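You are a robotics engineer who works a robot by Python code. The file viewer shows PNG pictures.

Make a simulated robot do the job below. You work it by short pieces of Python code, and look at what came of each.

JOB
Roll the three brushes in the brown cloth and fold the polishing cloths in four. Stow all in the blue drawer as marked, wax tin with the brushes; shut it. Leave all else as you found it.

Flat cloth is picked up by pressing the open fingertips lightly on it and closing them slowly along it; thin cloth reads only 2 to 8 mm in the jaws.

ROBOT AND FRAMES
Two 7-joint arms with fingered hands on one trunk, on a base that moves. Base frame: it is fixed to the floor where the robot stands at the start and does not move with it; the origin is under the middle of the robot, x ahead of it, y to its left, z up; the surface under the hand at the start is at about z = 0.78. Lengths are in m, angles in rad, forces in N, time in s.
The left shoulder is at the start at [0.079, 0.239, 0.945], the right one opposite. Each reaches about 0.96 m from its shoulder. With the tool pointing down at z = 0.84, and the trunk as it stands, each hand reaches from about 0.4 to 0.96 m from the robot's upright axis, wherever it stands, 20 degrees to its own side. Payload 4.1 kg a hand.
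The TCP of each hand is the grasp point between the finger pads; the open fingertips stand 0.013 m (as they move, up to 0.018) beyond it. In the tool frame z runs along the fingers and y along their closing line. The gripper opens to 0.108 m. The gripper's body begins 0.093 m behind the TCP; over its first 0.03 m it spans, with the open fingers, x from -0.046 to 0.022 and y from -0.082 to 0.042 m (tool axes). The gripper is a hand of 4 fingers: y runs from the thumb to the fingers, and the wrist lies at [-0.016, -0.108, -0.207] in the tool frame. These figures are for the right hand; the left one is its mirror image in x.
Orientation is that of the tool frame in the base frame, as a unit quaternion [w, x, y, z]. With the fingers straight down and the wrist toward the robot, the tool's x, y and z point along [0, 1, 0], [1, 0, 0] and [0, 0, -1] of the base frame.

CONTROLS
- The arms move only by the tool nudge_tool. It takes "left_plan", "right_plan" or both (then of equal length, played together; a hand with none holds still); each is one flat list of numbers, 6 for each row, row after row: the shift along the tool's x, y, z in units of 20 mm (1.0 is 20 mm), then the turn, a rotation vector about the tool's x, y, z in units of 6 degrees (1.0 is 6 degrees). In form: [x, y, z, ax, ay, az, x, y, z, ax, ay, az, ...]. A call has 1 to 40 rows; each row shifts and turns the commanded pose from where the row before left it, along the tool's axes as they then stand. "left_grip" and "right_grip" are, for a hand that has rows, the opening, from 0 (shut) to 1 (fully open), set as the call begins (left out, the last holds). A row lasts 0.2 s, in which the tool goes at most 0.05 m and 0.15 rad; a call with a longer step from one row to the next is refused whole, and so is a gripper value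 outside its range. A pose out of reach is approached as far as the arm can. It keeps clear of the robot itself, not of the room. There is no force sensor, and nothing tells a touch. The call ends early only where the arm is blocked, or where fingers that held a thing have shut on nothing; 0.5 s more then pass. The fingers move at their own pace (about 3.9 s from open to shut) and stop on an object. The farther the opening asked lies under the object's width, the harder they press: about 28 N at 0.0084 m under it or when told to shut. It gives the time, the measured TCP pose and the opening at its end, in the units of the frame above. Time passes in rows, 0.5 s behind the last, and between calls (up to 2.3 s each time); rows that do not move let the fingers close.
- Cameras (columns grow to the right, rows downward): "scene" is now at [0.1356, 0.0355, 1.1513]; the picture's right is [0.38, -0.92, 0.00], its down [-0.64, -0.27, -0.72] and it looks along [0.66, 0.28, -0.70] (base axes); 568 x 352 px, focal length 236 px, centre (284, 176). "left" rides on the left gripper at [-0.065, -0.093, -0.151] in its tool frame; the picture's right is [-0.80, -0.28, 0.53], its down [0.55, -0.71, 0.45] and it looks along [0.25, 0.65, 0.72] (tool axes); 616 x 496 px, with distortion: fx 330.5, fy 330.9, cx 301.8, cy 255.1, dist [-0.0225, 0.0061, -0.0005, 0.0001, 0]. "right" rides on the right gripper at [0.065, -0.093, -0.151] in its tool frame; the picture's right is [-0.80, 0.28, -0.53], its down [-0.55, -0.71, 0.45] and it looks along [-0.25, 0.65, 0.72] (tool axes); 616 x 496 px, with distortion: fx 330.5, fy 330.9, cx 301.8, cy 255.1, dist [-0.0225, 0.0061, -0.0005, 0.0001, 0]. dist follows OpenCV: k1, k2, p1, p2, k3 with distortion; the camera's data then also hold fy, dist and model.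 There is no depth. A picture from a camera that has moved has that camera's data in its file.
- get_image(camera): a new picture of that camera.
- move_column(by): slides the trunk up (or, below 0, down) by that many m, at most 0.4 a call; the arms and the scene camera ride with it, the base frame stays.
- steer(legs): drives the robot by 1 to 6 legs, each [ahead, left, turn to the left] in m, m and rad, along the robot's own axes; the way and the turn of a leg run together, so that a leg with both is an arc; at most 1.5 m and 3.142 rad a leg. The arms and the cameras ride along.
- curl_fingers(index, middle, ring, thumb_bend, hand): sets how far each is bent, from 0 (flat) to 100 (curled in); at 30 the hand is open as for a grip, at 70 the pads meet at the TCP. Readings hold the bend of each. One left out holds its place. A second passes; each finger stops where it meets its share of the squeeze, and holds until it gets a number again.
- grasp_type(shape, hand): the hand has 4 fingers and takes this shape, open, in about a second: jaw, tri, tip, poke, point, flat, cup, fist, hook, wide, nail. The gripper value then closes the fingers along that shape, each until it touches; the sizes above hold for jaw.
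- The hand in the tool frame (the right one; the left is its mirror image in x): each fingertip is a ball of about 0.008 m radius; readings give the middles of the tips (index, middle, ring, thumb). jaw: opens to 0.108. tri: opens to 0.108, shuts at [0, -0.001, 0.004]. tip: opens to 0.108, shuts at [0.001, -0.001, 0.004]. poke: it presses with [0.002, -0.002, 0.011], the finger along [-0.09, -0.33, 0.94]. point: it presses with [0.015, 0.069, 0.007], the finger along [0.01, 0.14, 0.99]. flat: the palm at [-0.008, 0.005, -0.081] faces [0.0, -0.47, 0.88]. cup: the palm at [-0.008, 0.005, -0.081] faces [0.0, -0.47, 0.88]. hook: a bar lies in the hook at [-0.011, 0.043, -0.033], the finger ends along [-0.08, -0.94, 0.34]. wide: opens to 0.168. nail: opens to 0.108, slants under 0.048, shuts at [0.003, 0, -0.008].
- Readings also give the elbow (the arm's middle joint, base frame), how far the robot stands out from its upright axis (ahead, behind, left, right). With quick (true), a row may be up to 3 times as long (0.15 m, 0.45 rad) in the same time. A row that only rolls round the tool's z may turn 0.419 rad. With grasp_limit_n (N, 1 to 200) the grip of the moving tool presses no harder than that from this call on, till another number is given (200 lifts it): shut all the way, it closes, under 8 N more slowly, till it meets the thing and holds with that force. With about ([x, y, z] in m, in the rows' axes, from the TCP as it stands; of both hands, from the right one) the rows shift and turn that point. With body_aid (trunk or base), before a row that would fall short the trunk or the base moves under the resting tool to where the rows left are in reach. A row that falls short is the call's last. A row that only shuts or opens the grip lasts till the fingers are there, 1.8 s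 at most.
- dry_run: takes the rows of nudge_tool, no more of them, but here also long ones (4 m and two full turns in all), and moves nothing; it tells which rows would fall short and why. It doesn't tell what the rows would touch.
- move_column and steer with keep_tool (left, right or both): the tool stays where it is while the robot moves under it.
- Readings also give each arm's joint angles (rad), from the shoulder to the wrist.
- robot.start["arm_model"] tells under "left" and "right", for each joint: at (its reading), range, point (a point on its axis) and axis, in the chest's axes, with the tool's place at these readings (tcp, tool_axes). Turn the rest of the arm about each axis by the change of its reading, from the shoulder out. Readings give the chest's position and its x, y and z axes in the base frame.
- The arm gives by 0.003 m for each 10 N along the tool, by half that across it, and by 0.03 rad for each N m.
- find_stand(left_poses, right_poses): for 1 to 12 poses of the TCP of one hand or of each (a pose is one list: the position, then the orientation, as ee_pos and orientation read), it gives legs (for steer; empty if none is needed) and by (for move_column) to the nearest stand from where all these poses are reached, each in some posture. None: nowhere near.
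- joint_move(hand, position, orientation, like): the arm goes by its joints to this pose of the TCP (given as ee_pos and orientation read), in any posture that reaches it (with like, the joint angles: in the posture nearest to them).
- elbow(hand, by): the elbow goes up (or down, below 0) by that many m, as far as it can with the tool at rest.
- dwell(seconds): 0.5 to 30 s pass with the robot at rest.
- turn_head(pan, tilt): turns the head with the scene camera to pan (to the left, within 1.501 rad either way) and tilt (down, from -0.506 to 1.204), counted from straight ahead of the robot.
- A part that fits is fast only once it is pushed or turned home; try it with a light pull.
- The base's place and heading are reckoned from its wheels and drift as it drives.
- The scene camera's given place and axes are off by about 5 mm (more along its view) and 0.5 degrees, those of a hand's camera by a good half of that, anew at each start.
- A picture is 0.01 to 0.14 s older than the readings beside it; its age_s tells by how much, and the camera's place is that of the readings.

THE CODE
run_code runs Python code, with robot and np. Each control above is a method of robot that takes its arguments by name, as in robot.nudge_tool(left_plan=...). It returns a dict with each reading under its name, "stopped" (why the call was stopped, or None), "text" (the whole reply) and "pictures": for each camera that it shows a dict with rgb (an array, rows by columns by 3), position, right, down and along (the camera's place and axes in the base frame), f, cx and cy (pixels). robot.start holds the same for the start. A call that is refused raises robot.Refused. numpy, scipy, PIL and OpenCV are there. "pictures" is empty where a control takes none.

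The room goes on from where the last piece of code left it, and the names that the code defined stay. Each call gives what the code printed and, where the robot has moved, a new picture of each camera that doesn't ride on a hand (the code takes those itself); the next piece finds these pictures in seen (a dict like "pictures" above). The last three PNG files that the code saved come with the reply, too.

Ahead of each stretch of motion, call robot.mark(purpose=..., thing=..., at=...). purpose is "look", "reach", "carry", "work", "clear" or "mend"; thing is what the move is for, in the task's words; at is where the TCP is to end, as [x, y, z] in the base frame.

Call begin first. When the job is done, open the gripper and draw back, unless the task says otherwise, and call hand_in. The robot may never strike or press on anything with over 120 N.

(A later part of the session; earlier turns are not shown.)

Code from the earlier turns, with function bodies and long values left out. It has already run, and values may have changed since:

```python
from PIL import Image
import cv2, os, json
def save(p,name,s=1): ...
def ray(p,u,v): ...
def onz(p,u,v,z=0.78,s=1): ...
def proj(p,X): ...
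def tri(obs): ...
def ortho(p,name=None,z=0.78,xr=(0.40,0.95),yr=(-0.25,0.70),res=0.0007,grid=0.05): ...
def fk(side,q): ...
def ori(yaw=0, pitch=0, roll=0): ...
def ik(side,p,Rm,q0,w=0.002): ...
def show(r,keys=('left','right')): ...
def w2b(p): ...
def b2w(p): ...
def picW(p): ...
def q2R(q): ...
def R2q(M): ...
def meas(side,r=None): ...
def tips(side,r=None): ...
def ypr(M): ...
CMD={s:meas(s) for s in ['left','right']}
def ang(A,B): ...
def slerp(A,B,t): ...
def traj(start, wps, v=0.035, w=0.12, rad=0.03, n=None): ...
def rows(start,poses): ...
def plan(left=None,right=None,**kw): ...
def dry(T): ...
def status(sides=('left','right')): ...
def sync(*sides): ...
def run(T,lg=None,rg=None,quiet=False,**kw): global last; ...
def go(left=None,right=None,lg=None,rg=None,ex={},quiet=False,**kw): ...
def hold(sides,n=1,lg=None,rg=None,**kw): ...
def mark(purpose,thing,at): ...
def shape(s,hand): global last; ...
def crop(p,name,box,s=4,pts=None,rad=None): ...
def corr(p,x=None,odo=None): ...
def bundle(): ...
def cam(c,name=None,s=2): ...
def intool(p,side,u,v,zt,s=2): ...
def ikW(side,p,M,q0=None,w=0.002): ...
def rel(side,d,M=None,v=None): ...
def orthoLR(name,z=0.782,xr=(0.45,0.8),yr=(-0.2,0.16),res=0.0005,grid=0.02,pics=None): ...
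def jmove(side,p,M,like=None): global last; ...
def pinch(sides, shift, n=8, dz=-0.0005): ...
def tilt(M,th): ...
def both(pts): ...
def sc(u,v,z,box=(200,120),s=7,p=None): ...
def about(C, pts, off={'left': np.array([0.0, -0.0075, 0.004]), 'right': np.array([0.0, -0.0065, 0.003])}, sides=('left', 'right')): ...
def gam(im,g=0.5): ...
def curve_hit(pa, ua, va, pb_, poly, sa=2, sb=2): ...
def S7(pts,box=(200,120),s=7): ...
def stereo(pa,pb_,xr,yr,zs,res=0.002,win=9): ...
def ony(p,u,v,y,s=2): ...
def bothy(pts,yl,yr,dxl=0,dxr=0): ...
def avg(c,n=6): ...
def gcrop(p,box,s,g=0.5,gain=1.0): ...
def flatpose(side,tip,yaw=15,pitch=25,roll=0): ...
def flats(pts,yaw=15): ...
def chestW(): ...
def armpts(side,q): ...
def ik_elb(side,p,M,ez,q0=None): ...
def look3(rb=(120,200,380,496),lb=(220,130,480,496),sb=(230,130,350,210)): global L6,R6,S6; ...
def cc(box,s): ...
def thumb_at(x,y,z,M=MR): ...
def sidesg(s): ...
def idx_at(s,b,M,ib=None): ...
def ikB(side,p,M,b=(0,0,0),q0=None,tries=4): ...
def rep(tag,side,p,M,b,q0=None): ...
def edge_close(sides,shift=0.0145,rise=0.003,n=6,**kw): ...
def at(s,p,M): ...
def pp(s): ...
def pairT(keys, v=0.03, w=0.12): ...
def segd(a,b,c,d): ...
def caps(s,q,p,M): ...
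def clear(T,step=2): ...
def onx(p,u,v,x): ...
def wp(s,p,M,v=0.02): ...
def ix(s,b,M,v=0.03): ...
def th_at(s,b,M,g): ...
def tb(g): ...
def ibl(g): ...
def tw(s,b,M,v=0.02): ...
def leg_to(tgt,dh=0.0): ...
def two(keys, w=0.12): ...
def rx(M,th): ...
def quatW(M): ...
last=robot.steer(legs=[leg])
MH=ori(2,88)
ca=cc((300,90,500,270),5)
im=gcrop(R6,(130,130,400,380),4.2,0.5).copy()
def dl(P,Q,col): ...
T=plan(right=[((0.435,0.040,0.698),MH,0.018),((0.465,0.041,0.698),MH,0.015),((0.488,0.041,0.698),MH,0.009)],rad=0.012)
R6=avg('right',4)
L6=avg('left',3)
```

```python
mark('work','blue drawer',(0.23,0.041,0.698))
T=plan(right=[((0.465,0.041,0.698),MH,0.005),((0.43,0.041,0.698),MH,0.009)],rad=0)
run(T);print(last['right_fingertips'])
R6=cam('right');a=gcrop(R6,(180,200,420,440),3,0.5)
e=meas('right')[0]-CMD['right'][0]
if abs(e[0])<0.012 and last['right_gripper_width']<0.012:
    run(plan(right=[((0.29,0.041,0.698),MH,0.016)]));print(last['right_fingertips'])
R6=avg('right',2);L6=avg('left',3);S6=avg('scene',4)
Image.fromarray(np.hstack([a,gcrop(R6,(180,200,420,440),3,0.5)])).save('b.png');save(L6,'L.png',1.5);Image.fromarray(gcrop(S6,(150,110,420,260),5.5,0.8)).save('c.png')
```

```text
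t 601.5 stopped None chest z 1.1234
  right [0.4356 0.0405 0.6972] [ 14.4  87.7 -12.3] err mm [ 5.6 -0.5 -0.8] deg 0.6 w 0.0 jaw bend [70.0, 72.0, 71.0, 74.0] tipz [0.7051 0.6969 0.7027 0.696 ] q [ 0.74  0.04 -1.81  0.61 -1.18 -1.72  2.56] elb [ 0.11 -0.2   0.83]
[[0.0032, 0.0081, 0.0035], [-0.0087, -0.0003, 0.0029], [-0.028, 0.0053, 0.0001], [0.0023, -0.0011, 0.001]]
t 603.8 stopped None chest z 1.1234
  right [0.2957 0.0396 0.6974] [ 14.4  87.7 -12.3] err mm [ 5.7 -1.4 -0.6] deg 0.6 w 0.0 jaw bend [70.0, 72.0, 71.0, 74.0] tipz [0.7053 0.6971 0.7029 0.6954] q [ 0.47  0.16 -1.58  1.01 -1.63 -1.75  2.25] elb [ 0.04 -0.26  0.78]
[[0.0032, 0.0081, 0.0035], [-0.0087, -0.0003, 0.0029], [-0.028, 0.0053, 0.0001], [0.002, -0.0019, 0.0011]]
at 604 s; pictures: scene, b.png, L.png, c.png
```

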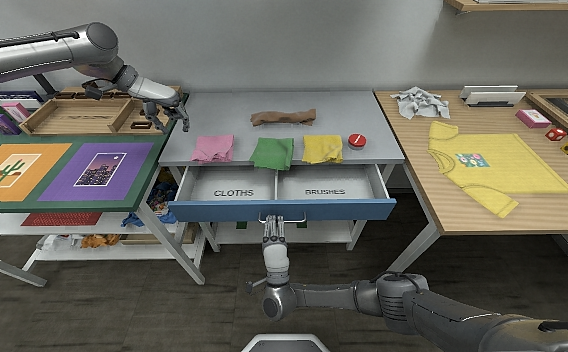

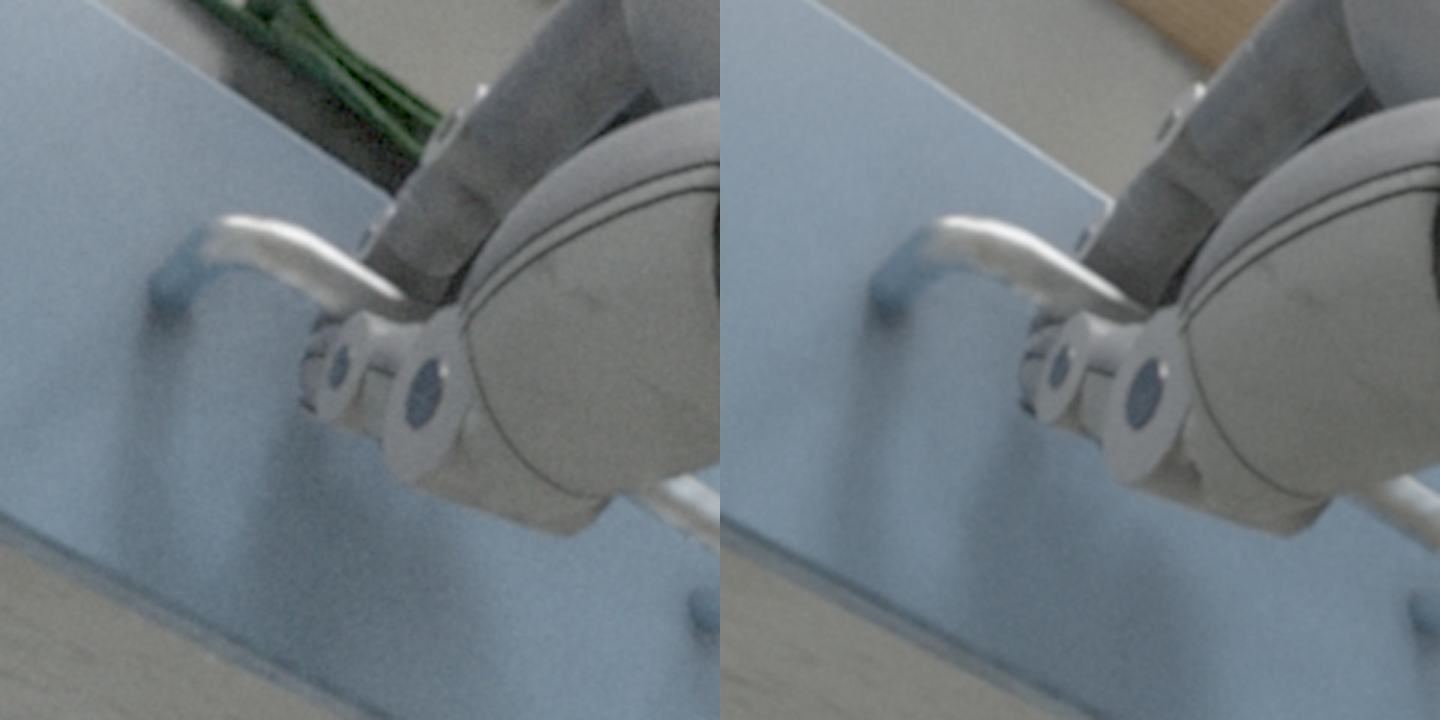

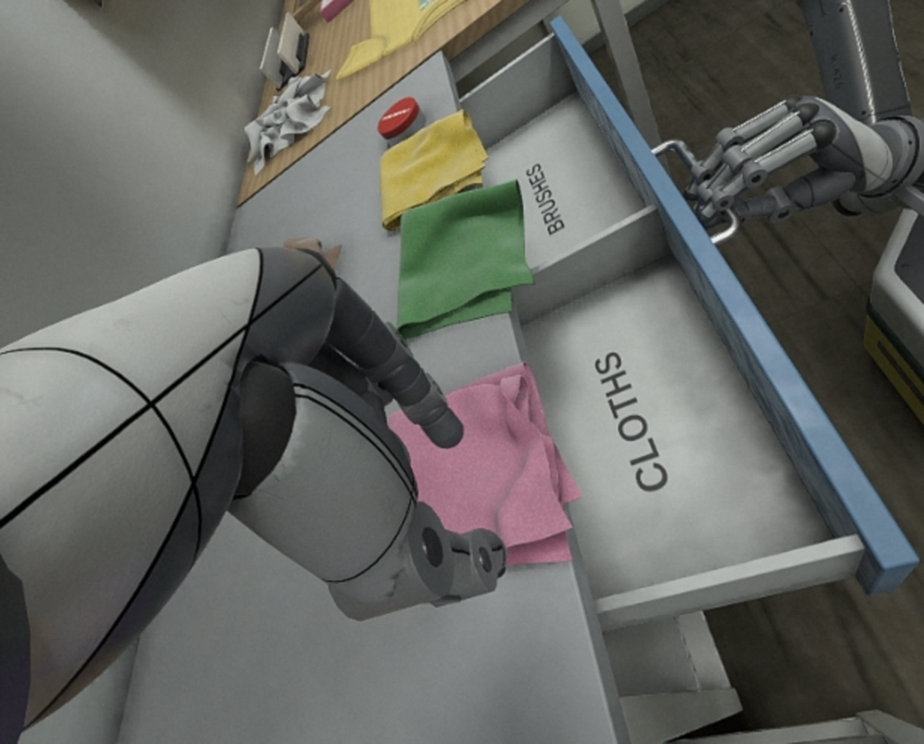

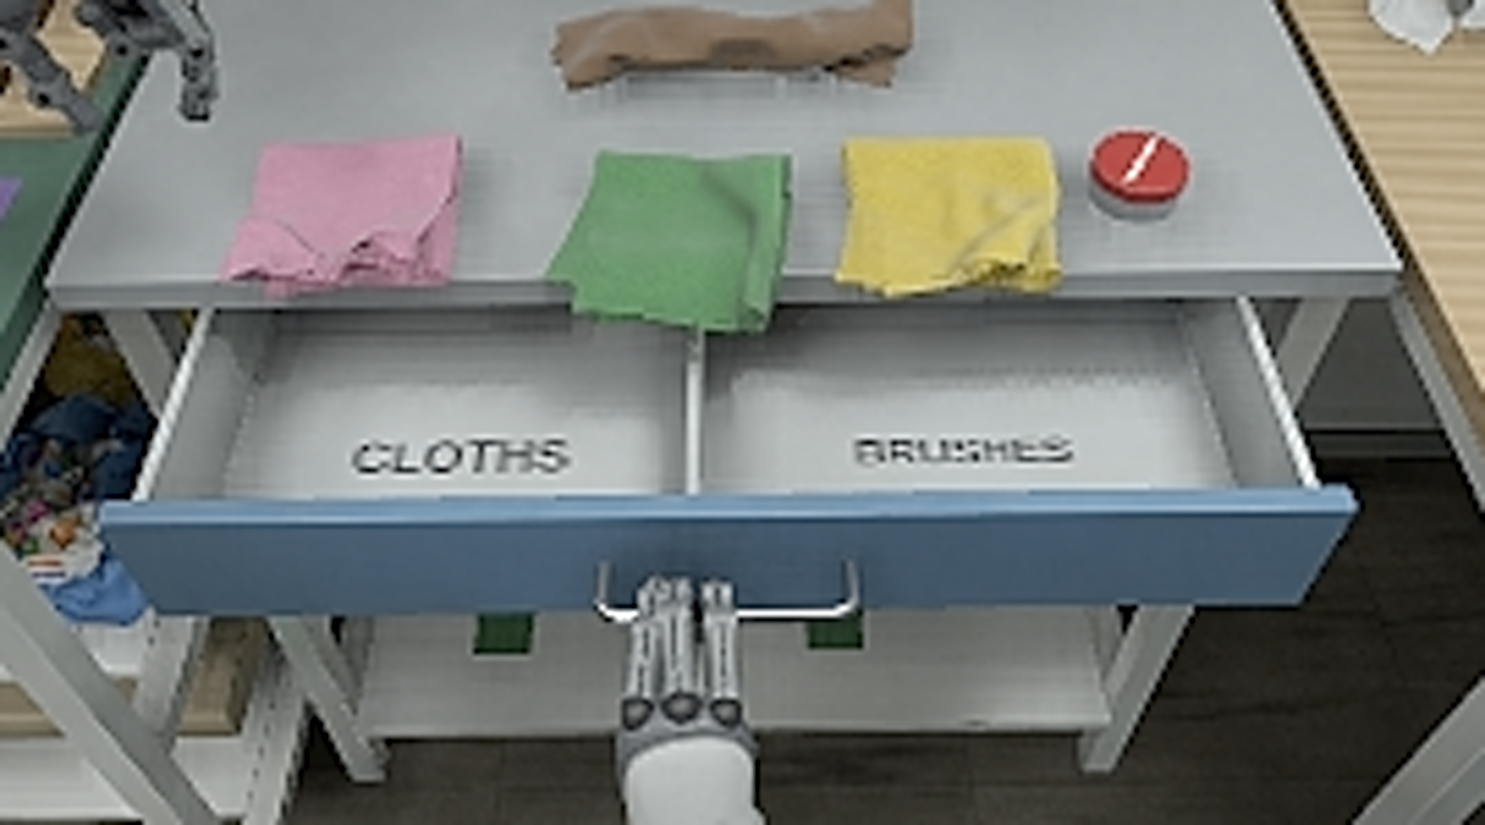

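```python
cs=cc((150,110,420,260),5.5)
print('front top outer L',tri([(S6,*cs(102,520),1),(L6,918,563,1.5)]),'front top inner L',tri([(S6,*cs(104,505),1),(L6,882,572,1.5)]))
print('front top outer R',tri([(S6,*cs(1356,502),1),(L6,560,17,1.5)]))
print('divider top front',tri([(S6,*cs(693,492),1),(L6,654,207,1.5)]))
print('C of CLOTHS',tri([(S6,*cs(357,462),1),(L6,656,491,1.5)]),'B',tri([(S6,*cs(857,463),1),(L6,563,229,1.5)]))
print('left wall top front',tri([(S6,*cs(140,500),1),(L6,861,541,1.5)]),'right wall top front',tri([(S6,*cs(1313,486),1),(L6,552,35,1.5)]))
for z in (0.66,0.665): print(z,'floor',[onz(L6,u,v,z,1.5).round(3) for u,v in [(672,256),(832,538),(578,92),(528,320),(495,143)]],[onz(S6,*cs(u,v),z).round(3) for u,v in [(222,495),(270,315),(1235,485),(1178,305)]])
```

```text
front top outer L (array([0.3182, 0.3451, 0.7473]), [0.0015, 0.0015]) front top inner L (array([0.3312, 0.3469, 0.7448]), [0.0006, 0.0006])
front top outer R (array([ 0.321 , -0.3356,  0.747 ]), [0.0023, 0.0023])
divider top front (array([0.34  , 0.0282, 0.7292]), [0.0067, 0.0067])
C of CLOTHS (array([0.4264, 0.246 , 0.6554]), [0.0008, 0.0008]) B (array([ 0.4198, -0.0778,  0.658 ]), [0.0005, 0.0005])
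left wall top front (array([0.3334, 0.3299, 0.7442]), [0.0014, 0.0014]) right wall top front (array([ 0.3378, -0.3198,  0.7404]), [0.0011, 0.0011])
0.66 floor [array([0.335, 0.034, 0.66 ]), array([0.334, 0.311, 0.66 ]), array([ 0.335, -0.308,  0.66 ]), array([0.489, 0.026, 0.66 ]), array([ 0.465, -0.316,  0.66 ])] [array([0.397, 0.325, 0.66 ]), array([0.553, 0.331, 0.66 ]), array([ 0.398, -0.315,  0.66 ]), array([ 0.555, -0.315,  0.66 ])]
0.665 floor [array([0.335, 0.039, 0.665]), array([0.334, 0.312, 0.665]), array([ 0.336, -0.299,  0.665]), array([0.488, 0.031, 0.665]), array([ 0.464, -0.307,  0.665])] [array([0.394, 0.323, 0.665]), array([0.548, 0.328, 0.665]), array([ 0.394, -0.313,  0.665]), array([ 0.55 , -0.313,  0.665])]
at 604 s; pictures: none, as the robot has not moved
```

```python
mark('work','blue drawer',(0.21,0.040,0.698))
for x,v in [(0.245,0.011),(0.225,0.006),(0.21,0.005)]:
    run(plan(right=[((x,0.040,0.698),MH,v)]))
    e=meas('right')[0]-CMD['right'][0]
    if e[0]>0.009 or last['right_gripper_width']>0.004: print('stop reached',e,last['right_fingertips']);break
R6=avg('right',2);L6=avg('left',3);S6=avg('scene',4)
save(L6,'L.png',1.5);Image.fromarray(gcrop(S6,(140,100,430,280),5,0.8)).save('c.png')
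```

```text
t 605.3 stopped None chest z 1.1236
  right [0.2503 0.0396 0.6974] [ 16.1  87.7 -14.1] err mm [ 5.3 -0.4 -0.6] deg 0.6 w 0.0 jaw bend [70.0, 72.0, 71.0, 74.0] tipz [0.7039 0.6964 0.7028 0.6965] q [ 0.38  0.18 -1.55  1.09 -1.74 -1.76  2.19] elb [ 0.01 -0.27  0.77]
t 606.6 stopped None chest z 1.123
  right [0.2304 0.0394 0.6973] [ 16.1  87.7 -14.1] err mm [ 5.4 -0.6 -0.7] deg 0.6 w 0.0 jaw bend [70.0, 72.0, 71.0, 74.0] tipz [0.7055 0.6963 0.7027 0.6964] q [ 0.33  0.18 -1.51  1.13 -1.81 -1.74  2.17] elb [-0.01 -0.27  0.76]
t 607.7 stopped None chest z 1.123
  right [0.2156 0.0394 0.6972] [ 14.4  87.7 -12.3] err mm [ 5.6 -0.6 -0.8] deg 0.6 w 0.0 jaw bend [70.0, 72.0, 71.0, 74.0] tipz [0.7054 0.6968 0.7026 0.6963] q [ 0.31  0.18 -1.52  1.14 -1.83 -1.75  2.15] elb [-0.02 -0.28  0.76]
at 608 s; pictures: scene, L.png, c.png
```

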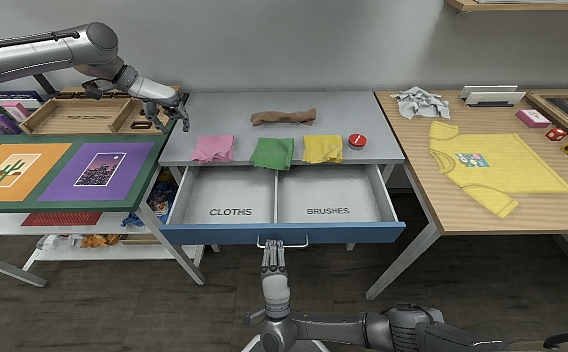

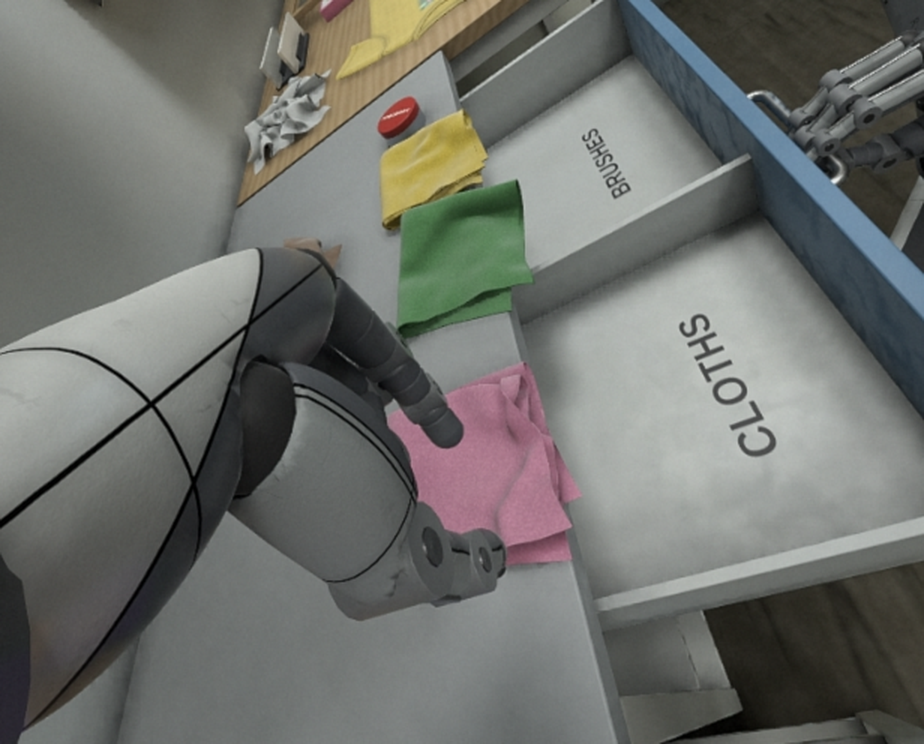

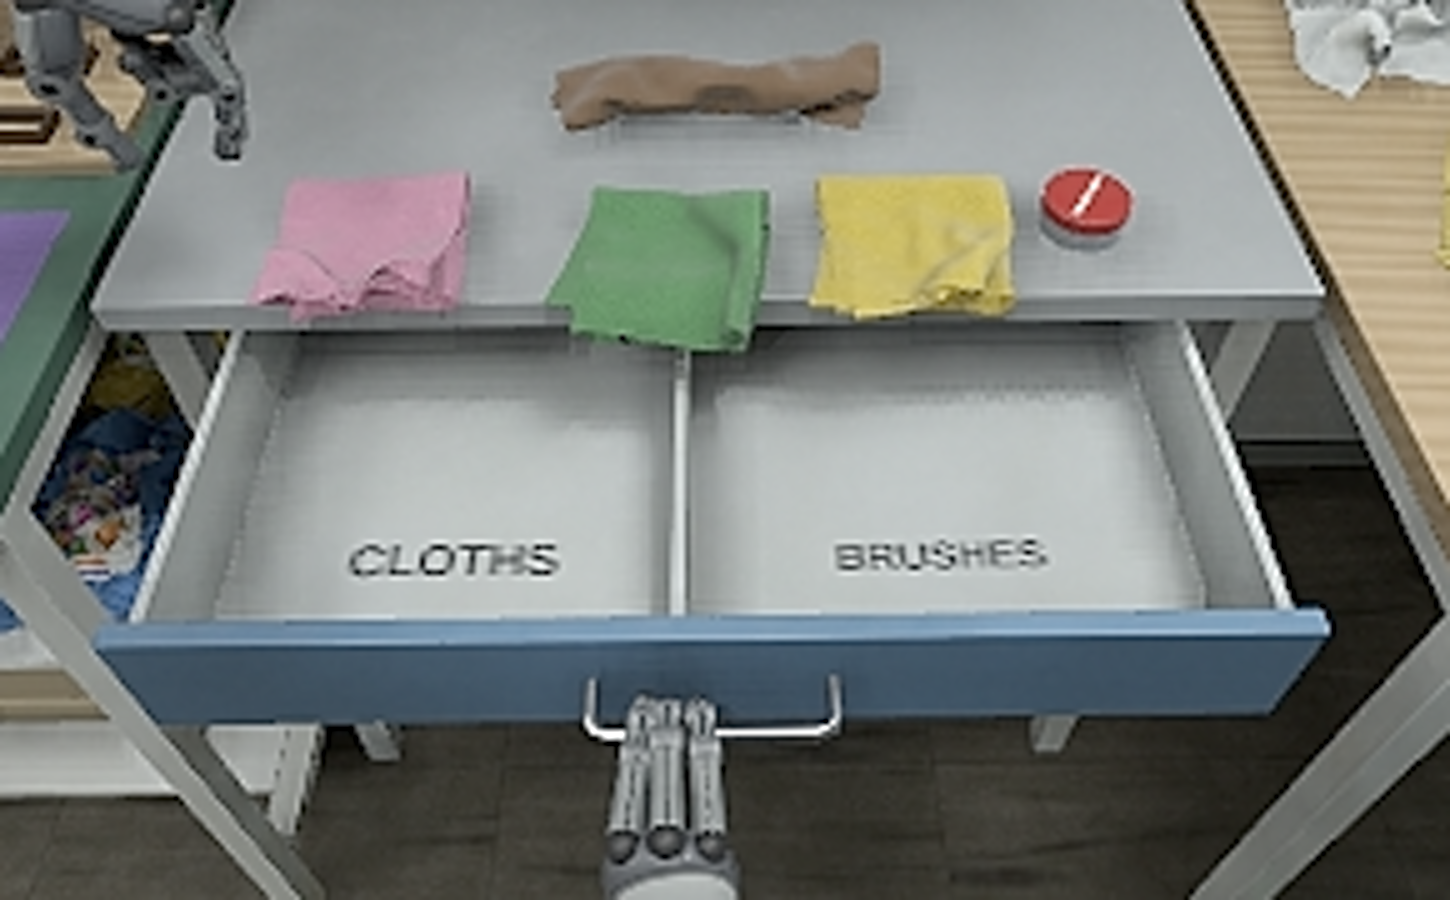

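```python
cs=cc((140,100,430,280),5)
for z in (0.80,): print('roll',[onz(S6,*cs(u,v),z).round(3) for u,v in [(556,90),(880,70),(720,85)]], 'near foot',[onz(S6,*cs(u,v),0.783).round(3) for u,v in [(568,131),(720,116),(862,127)]])
print('tin top',onz(S6,*cs(1087,202),0.81).round(3),onz(L6,398,116,0.81,1.5).round(3),tri([(S6,*cs(1087,200),1),(L6,398,116,1.5)]))
print('front',tri([(S6,*cs(678,615),1),(L6,747,156,1.5)]),[onz(L6,u,v,0.659,1.5).round(3) for u,v in [(762,215),(632,56),(880,370)]])
T=plan(right=[((0.178,0.04,0.699),MH,0.012),((0.17,0.03,0.76),ori(4,78),0.03),((0.27,0.0,0.89),ori(6,45)),((0.52,-0.005,0.91),ori(6,14)),((0.686,-0.005,0.85),ori(2.5,3,-2)),((0.686,-0.005,0.794),ori(2.5,1,-2))],rad=0.03)
dry(T);clear(T,3)
```

```text
roll [array([0.675, 0.122, 0.8  ]), array([ 0.698, -0.126,  0.8  ]), array([ 0.68 , -0.003,  0.8  ])] near foot [array([0.647, 0.112, 0.783]), array([ 0.664, -0.002,  0.783]), array([ 0.649, -0.11 ,  0.783])]
tin top [ 0.528 -0.249  0.81 ] [ 0.535 -0.229  0.81 ] (array([ 0.5411, -0.2533,  0.8005]), [0.0004, 0.0004])
front (array([0.2603, 0.0273, 0.7276]), [0.0045, 0.0045]) [array([0.254, 0.037, 0.659]), array([ 0.258, -0.311,  0.659]), array([0.255, 0.214, 0.659])]
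DRY 23 rows: right hand would fall short: row 22, 23 (row 22: the arm is stretched; short by 0.004 m and 0.0 rad; the last pose is in reach with the trunk moved by -0.1 m; with body_aid the robot looks for a place from which the rows are in reach)
right fingertips at the last pose, as now bent (base frame): [[0.779, 0.257, 0.792], [0.773, 0.243, 0.792], [0.78, 0.227, 0.795], [0.77, 0.256, 0.794]]
0 gap 0.336 upper-upper err 0.0 0.0 elb [0.13 0.52 1.1 ] [-0.08 -0.27  0.74]
3 gap 0.336 upper-upper err 0.0 0.0 elb [0.13 0.52 1.1 ] [-0.11 -0.31  0.75]
6 gap 0.282 upper-cam err 0.0 0.0 elb [0.13 0.52 1.1 ] [-0.13 -0.32  0.75]
9 gap 0.241 upper-cam err 0.0 0.0 elb [0.13 0.52 1.1 ] [-0.05 -0.25  0.75]
12 gap 0.277 fing-fing err 0.0 0.0 elb [0.13 0.52 1.1 ] [ 0.08 -0.26  0.81]
15 gap 0.222 hand-cam err 0.0 0.0 elb [0.13 0.52 1.1 ] [ 0.21 -0.32  0.95]
18 gap 0.196 hand-cam err 0.0 0.0 elb [0.13 0.52 1.1 ] [ 0.25 -0.3   1.06]
21 gap 0.210 hand-cam err 0.0 0.3 elb [0.13 0.52 1.1 ] [ 0.25 -0.13  1.08]
22 gap 0.216 hand-cam err 0.0 8.8 elb [0.13 0.52 1.1 ] [ 0.24 -0.12  1.07]
at 608 s; pictures: scene
```

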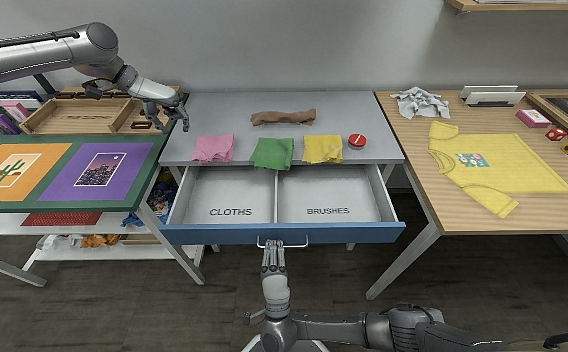

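```python
mark('clear','blue drawer handle',(0.178,0.04,0.70))
T=plan(right=[((0.216,0.0395,0.6975),MH,0.002)],n=5);run(T,rg=0.3,quiet=True)
run(plan(right=[((0.18,0.04,0.699),MH,0.012)]),quiet=True)
mark('reach','roll with the brushes',(0.686,-0.005,0.85))
T=plan(right=[((0.172,0.03,0.76),ori(4,78),0.03),((0.27,0.0,0.89),ori(6,45)),((0.50,-0.005,0.91),ori(5,14)),((0.645,-0.005,0.865),ori(2.5,3,-2))],rad=0.04)
dry(T);run(T,rg=0.76)
last=robot.steer(legs=[[0.035,0,0]]);print(last['robot x, y, heading'],last['stopped'],b2w(list(last['robot x, y, heading'][:2])+[0]));sync('left','right');status()
R6=avg('right',4);L6=avg('left',3);S6=avg('scene',4)
save(R6,'R.png',2);save(L6,'L.png',1.5)
ims=[ortho(p,None,z=0.795,xr=(0.60,0.78),yr=(-0.17,0.17),res=0.0004,grid=0.02) for p in (R6,S6)]
Image.fromarray(np.vstack(ims)).save('o.png')
```

```text
DRY 18 rows: every row is in reach
right fingertips at the last pose, as now bent (base frame): [[0.753, 0.262, 0.863], [0.756, 0.244, 0.863], [0.759, 0.227, 0.868], [0.707, 0.245, 0.861]]
t 614.7 stopped None chest z 1.1228
  right [ 0.6445 -0.005   0.8661] [ 2.8  3.  -2. ] err mm [-0.5  0.   1.1] deg 0.3 w 0.0851 jaw bend [40.0, 40.0, 40.0, 38.0] tipz [0.8633 0.8649 0.87   0.8611] q [ 1.19  0.14 -0.72  0.94  0.38 -1.25  0.78] elb [ 0.24 -0.2   1.  ]
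[-0.0869, 0.1824, 0.086] None [-0.17539598 -0.00449992  0.        ]
t 616.3 stopped None chest z 1.1228
  left [0.4949 0.3082 0.9156] [-78.1  -0.2   0. ] err mm [0. 0. 0.] deg 0.0 w 0.0384 tip bend [55.0, 93.0, 95.0, 55.0] tipz [0.912  0.9663 0.9756 0.9128] q [ 1.41  1.25 -1.39  1.55  2.24 -1.02 -0.96] elb [0.16 0.52 1.19]
  right [ 0.6801 -0.004   0.8663] [ 2.7  3.1 -2.2] err mm [0. 0. 0.] deg 0.0 w 0.0851 jaw bend [40.0, 40.0, 40.0, 38.0] tipz [0.8636 0.8653 0.8704 0.8611] q [ 1.19  0.14 -0.72  0.94  0.38 -1.25  0.78] elb [ 0.27 -0.19  1.  ]
at 616 s; pictures: scene, R.png, L.png, o.png
```

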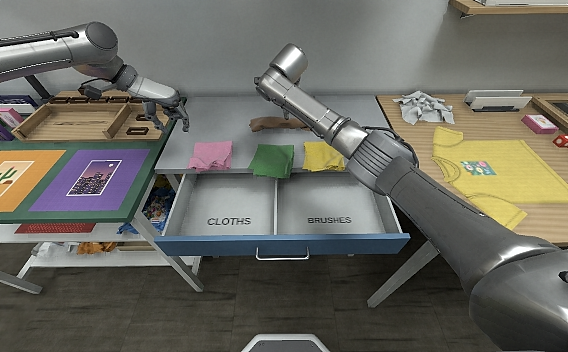

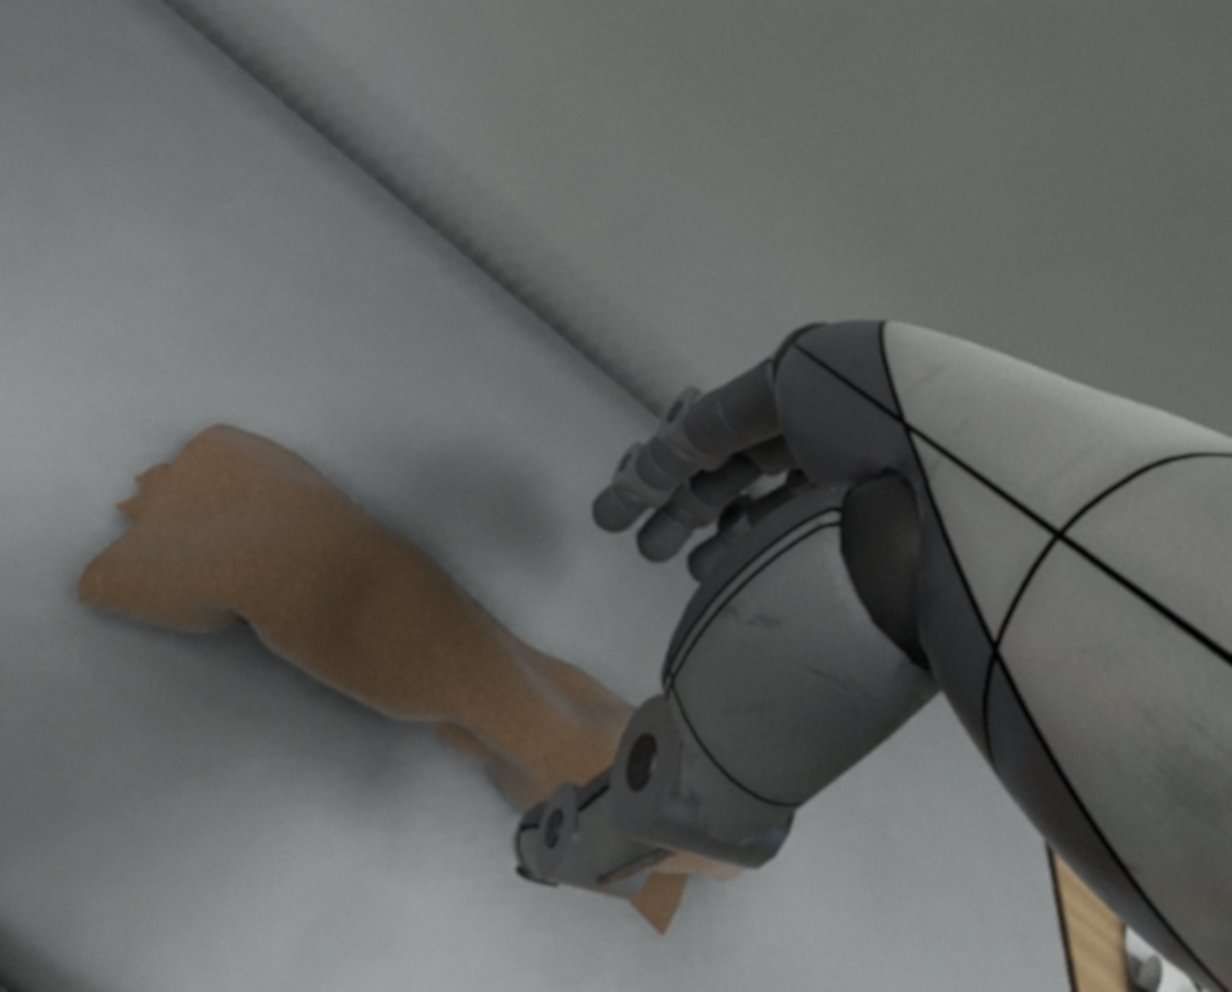

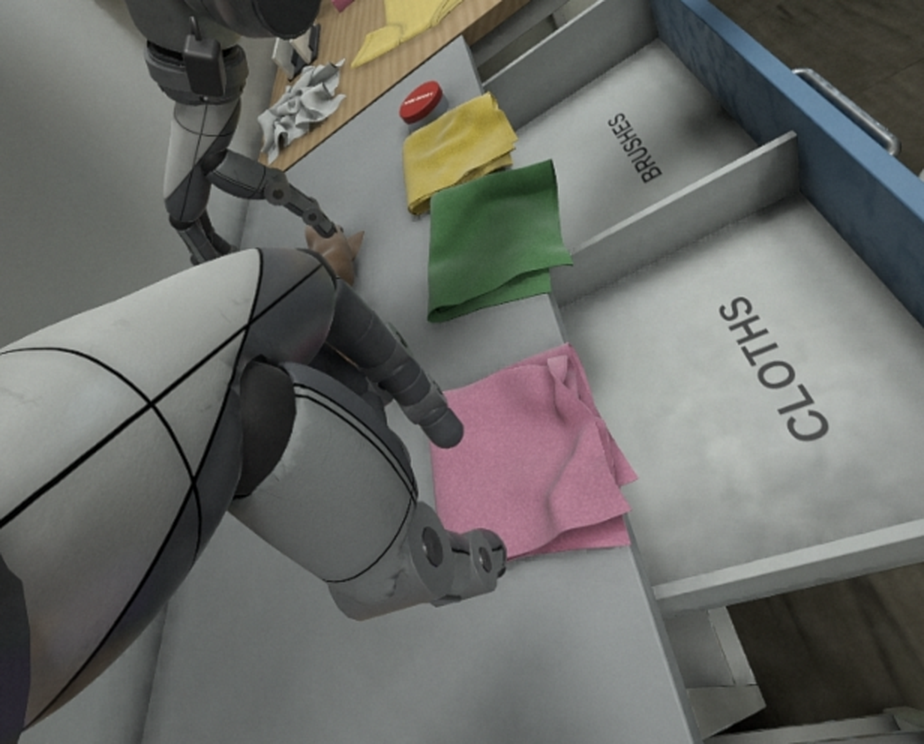

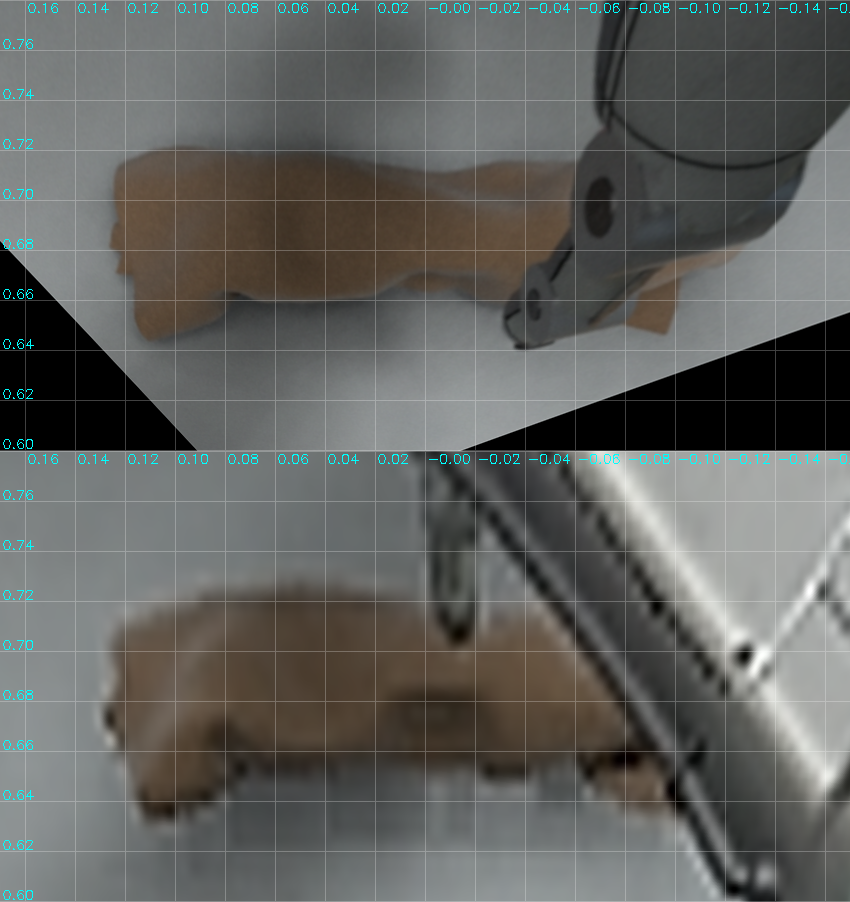

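```python
MR=ori(2.5,1,-2)
T=plan(right=[([0.686,-0.007,0.83],MR,0.016),([0.686,-0.007,0.805],MR,0.012),([0.686,-0.007,0.7938],MR,0.006)],rad=0)
dry(T);mark('reach','roll with the brushes',T['right'][-1][0]);run(T,rg=0.68)
print(tips('right').round(4))
hold(['right'],12,rg=0.1,grasp_limit_n=8)
print(tips('right').round(4))
R6=avg('right',2);a=gcrop(R6,(130,200,450,496),2.4,0.6)
run(plan(right=[rel('right',[0,0,0.0095],None,0.0012)]),rg=0,grasp_limit_n=10)
print(tips('right').round(4))
R6=avg('right',3);Image.fromarray(np.hstack([a,gcrop(R6,(130,200,450,496),2.4,0.6)])).save('b.png')
```

```text
DRY 7 rows: every row is in reach
right fingertips at the last pose, as now bent (base frame): [[0.819, 0.267, 0.789], [0.822, 0.248, 0.791], [0.824, 0.231, 0.795], [0.724, 0.24, 0.79]]
t 618.7 stopped None chest z 1.1228
  right [ 0.6858 -0.007   0.7942] [ 2.8  1.4 -2.1] err mm [-0.2  0.   0.4] deg 0.5 w 0.073 jaw bend [43.0, 43.0, 43.0, 44.0] tipz [0.7906 0.7915 0.7963 0.792 ] q [ 1.17  0.08 -0.76  0.74  0.38 -1.09  0.76] elb [ 0.26 -0.17  0.99]
[[ 0.7292  0.0037  0.7906]
 [ 0.7305 -0.015   0.7915]
 [ 0.7317 -0.031   0.7963]
 [ 0.6413 -0.0143  0.792 ]]
t 622.8 stopped None chest z 1.1228
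  right [ 0.6855 -0.0071  0.7945] [ 2.7  0.8 -2.2] err mm [-0.5 -0.1  0.7] deg 0.3 w 0.0166 jaw bend [62.0, 64.0, 66.0, 60.0] tipz [0.7892 0.7902 0.7949 0.7906] q [ 1.18  0.07 -0.76  0.72  0.39 -1.09  0.75] elb [ 0.26 -0.17  0.99]
[[ 0.7015  0.0023  0.7892]
 [ 0.7011 -0.0156  0.7902]
 [ 0.7001 -0.034   0.7949]
 [ 0.6598 -0.0111  0.7906]]
t 624.9 stopped None chest z 1.1228
  right [ 0.6853 -0.0072  0.8029] [ 2.7  0.8 -2.1] err mm [-0.7 -0.2 -0.4] deg 0.4 w 0.0166 jaw bend [62.0, 64.0, 66.0, 60.0] tipz [0.7976 0.7986 0.8036 0.7991] q [ 1.18  0.08 -0.75  0.75  0.39 -1.12  0.75] elb [ 0.27 -0.17  0.99]
[[ 0.7012  0.0023  0.7976]
 [ 0.7007 -0.0167  0.7986]
 [ 0.6994 -0.035   0.8036]
 [ 0.6596 -0.0112  0.7991]]
at 625 s; pictures: scene, b.png
```

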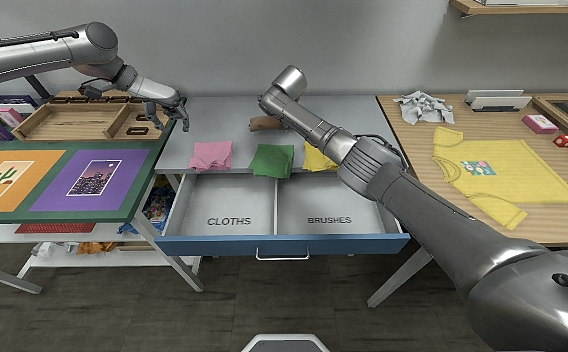

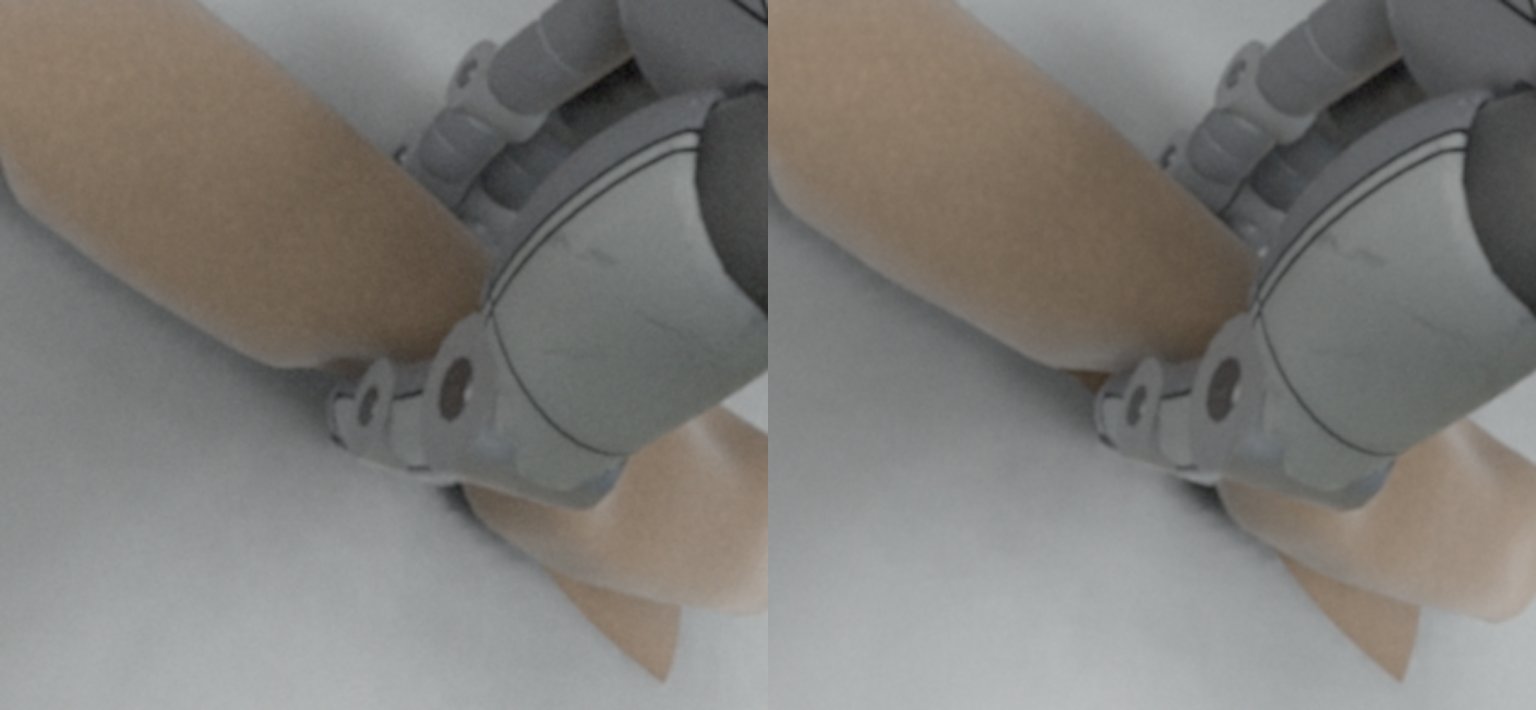

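```python
mark('carry','roll with the brushes',(0.62,-0.04,0.915))
T=plan(right=[rel('right',[0,0,0.014],None,0.004),([0.675,-0.012,0.86],ori(2.5,-2,-4),0.010),([0.63,-0.04,0.915],ori(2.5,-6,-5),0.016)],rad=0.015)
dry(T);run(T,rg=0,grasp_limit_n=15);print(tips('right').round(4))
R6=avg('right',3);L6=avg('left',3);S6=avg('scene',4)
save(R6,'R.png',1.5);Image.fromarray(gcrop(L6,(130,0,400,220),4,0.7)).save('a.png');Image.fromarray(gcrop(S6,(230,70,380,180),8,0.7)).save('c.png')
```

```text
DRY 13 rows: every row is in reach
right fingertips at the last pose, as now bent (base frame): [[0.732, 0.225, 0.908], [0.734, 0.206, 0.909], [0.735, 0.188, 0.915], [0.693, 0.209, 0.914]]
t 628.2 stopped None chest z 1.123
  right [ 0.6291 -0.0404  0.9149] [ 2.4 -5.9 -4.9] err mm [-0.9 -0.4 -0.1] deg 0.2 w 0.008 jaw bend [71.0, 70.0, 70.0, 66.0] tipz [0.9102 0.9123 0.916  0.915 ] q [ 1.19  0.22 -0.64  1.17  0.47 -1.6   0.71] elb [ 0.28 -0.23  1.01]
[[ 0.6355 -0.0325  0.9102]
 [ 0.6372 -0.0504  0.9123]
 [ 0.6394 -0.0676  0.916 ]
 [ 0.6189 -0.0401  0.915 ]]
at 629 s; pictures: scene, R.png, a.png, c.png
```

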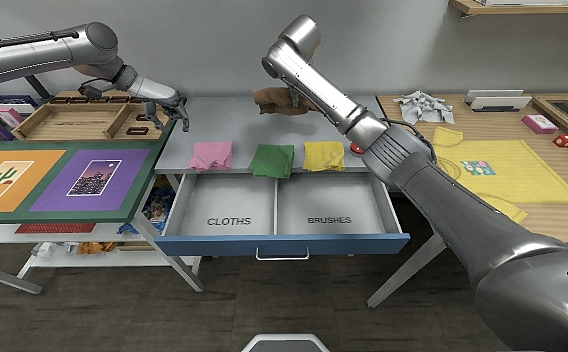

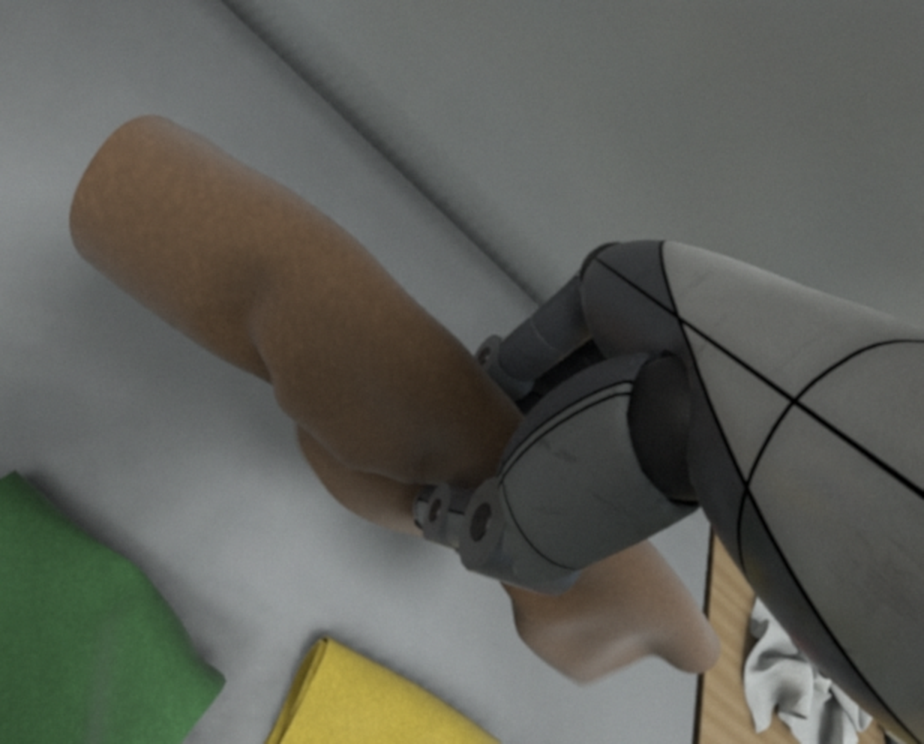

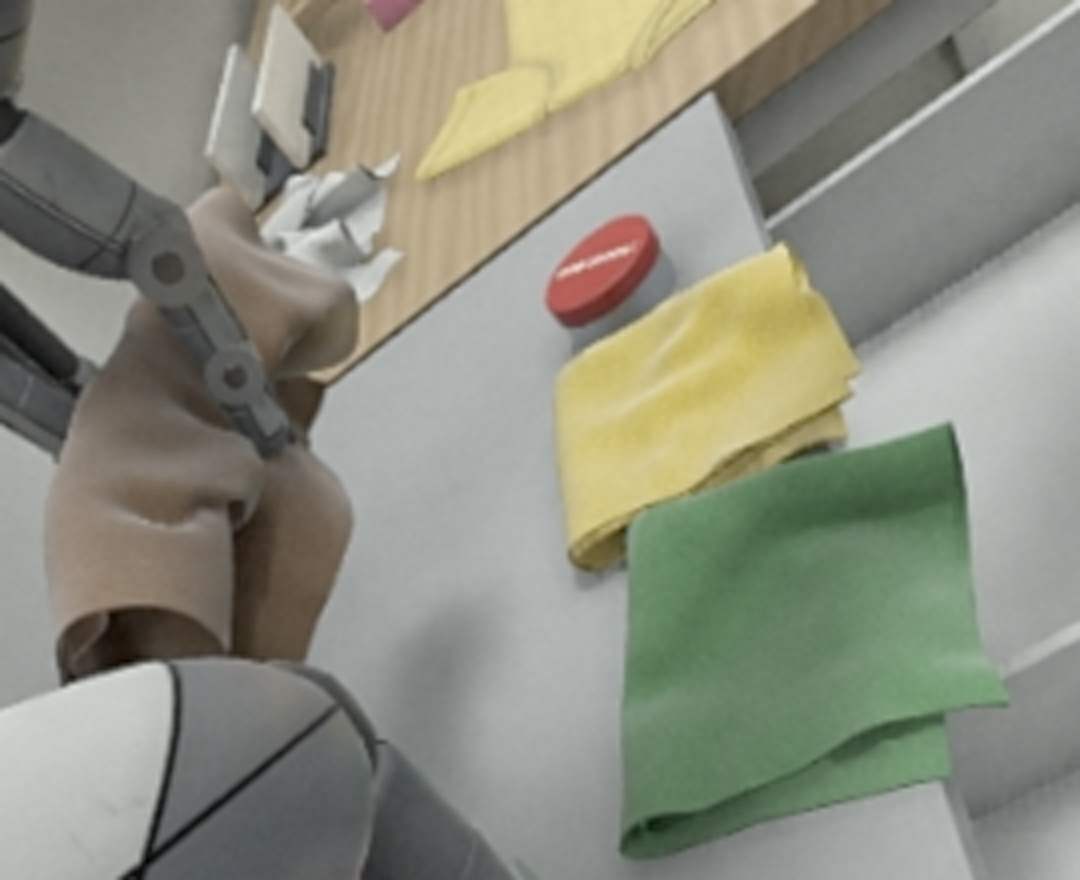

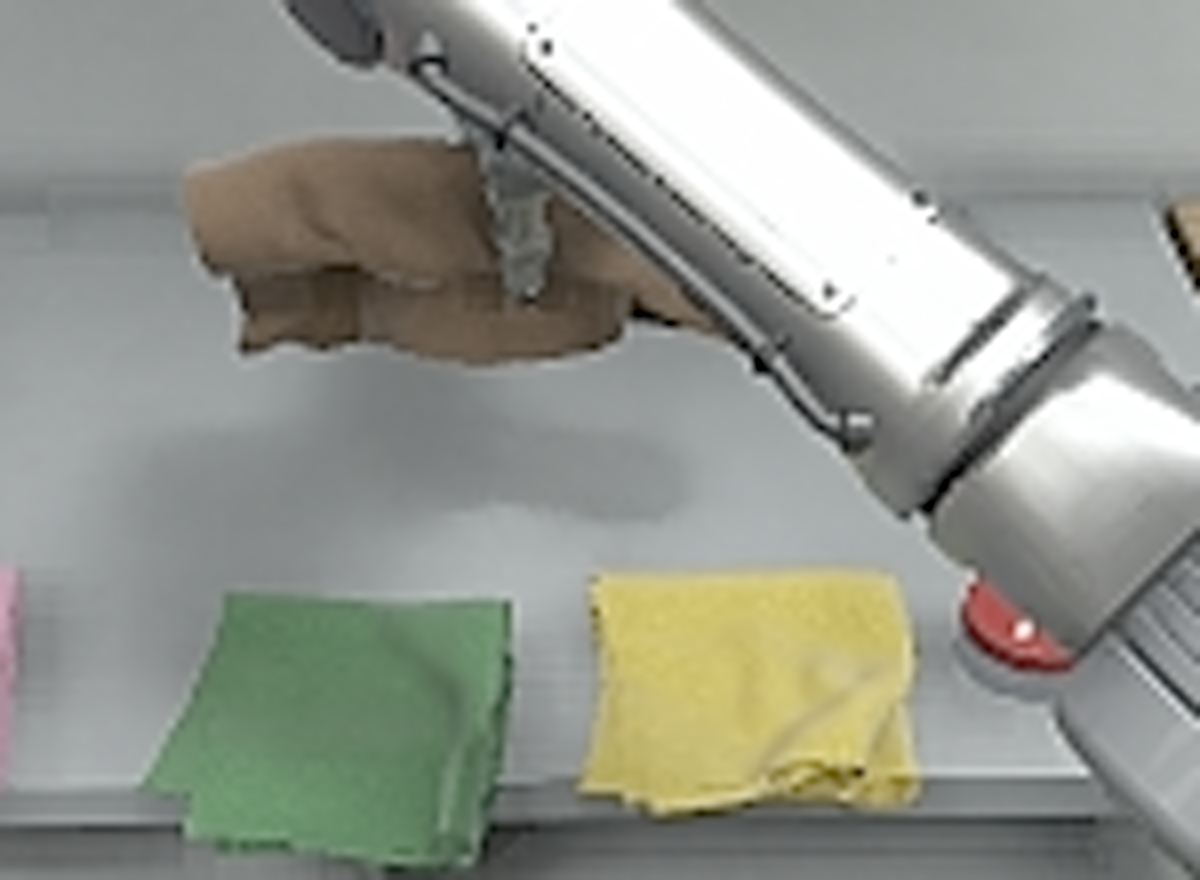

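```python
yb=-0.149
W1=[([0.48,-0.12,0.915],ori(2,-8,-5),0.026),([0.345,yb,0.87],ori(1,-14,-5),0.024),([0.308,yb,0.775],ori(0,-18,-4),0.016)]
W2=[([0.31,yb,0.735],ori(0,-20,-4),0.012),([0.35,yb,0.708],ori(0,-16,-3),0.012),([0.388,yb,0.690],ori(0,-5,-2),0.01),([0.388,yb,0.684],ori(0,14,-2),0.01)]
T=plan(right=W1+W2,rad=0.03);dry(T);clear(T,4)
ca=cc((130,0,400,220),4);cs=cc((230,70,380,180),8)
print('tail mid',tri([(S6,*cs(480,362),1),(L6,*ca(350,520),1)]),'left end',tri([(S6,*cs(187,185),1),(R6,110,140,1.5)]))
```

```text
DRY 33 rows: every row is in reach
right fingertips at the last pose, as now bent (base frame): [[0.493, 0.094, 0.682], [0.496, 0.076, 0.683], [0.497, 0.059, 0.687], [0.478, 0.086, 0.681]]
0 gap 0.233 hand-cam err 0.0 0.0 elb [0.16 0.53 1.11] [ 0.29 -0.3   1.09]
4 gap 0.284 hand-cam err 0.0 0.0 elb [0.16 0.53 1.1 ] [ 0.27 -0.39  1.19]
8 gap 0.329 upper-upper err 0.0 0.0 elb [0.16 0.53 1.1 ] [ 0.24 -0.44  1.19]
12 gap 0.330 upper-upper err 0.0 0.0 elb [0.16 0.53 1.1 ] [ 0.22 -0.47  1.17]
16 gap 0.331 upper-upper err 0.0 0.0 elb [0.16 0.53 1.1 ] [ 0.22 -0.48  1.12]
20 gap 0.332 upper-upper err 0.0 0.0 elb [0.16 0.53 1.1 ] [ 0.21 -0.48  1.07]
24 gap 0.332 upper-upper err 0.0 0.0 elb [0.16 0.53 1.1 ] [ 0.2  -0.47  1.03]
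28 gap 0.333 upper-upper err 0.0 0.0 elb [0.16 0.53 1.1 ] [ 0.18 -0.47  0.98]
32 gap 0.335 upper-upper err 0.0 0.0 elb [0.16 0.53 1.1 ] [ 0.06 -0.45  0.84]
32 gap 0.335 upper-upper err 0.0 0.0 elb [0.16 0.53 1.1 ] [ 0.01 -0.4   0.79]
tail mid (array([ 0.6121, -0.0218,  0.8786]), [0.0, 0.0]) left end (array([0.6254, 0.0917, 0.9507]), [0.0001, 0.0001])
at 629 s; pictures: scene
```

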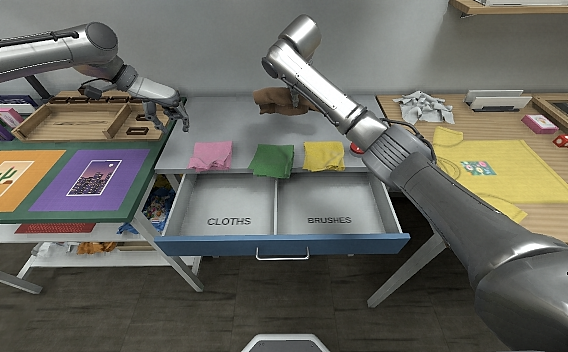

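```python
yb=-0.152
W1=[([0.48,-0.12,0.915],ori(2,-8,-5),0.026),([0.345,yb,0.87],ori(1,-14,-5),0.024),([0.31,yb,0.765],ori(0,-20,-4),0.016)]
T=plan(right=W1,rad=0.04)
mark('carry','roll with the brushes',(0.388,yb,0.685));run(T);print(tips('right').round(4))
R6=avg('right',3);L6=avg('left',3);S6=avg('scene',4)
save(R6,'R.png',1.5);Image.fromarray(gcrop(L6,(330,0,600,200),4.5,0.6)).save('a.png');Image.fromarray(gcrop(S6,(260,140,420,270),7,0.7)).save('c.png')
```

```text
t 634.3 stopped None chest z 1.1233
  right [ 0.31   -0.1519  0.7651] [ -0.  -19.7  -4.1] err mm [0.  0.1 0.1] deg 0.3 w 0.007 jaw bend [71.0, 70.0, 70.0, 66.0] tipz [0.759  0.7606 0.7636 0.7671] q [ 0.78  0.84 -1.11  2.31  0.76 -1.71  1.43] elb [ 0.16 -0.47  0.96]
[[ 0.3155 -0.1442  0.759 ]
 [ 0.3168 -0.1622  0.7606]
 [ 0.3191 -0.1796  0.7636]
 [ 0.3015 -0.1506  0.7671]]
at 634 s; pictures: scene, R.png, a.png, c.png
```

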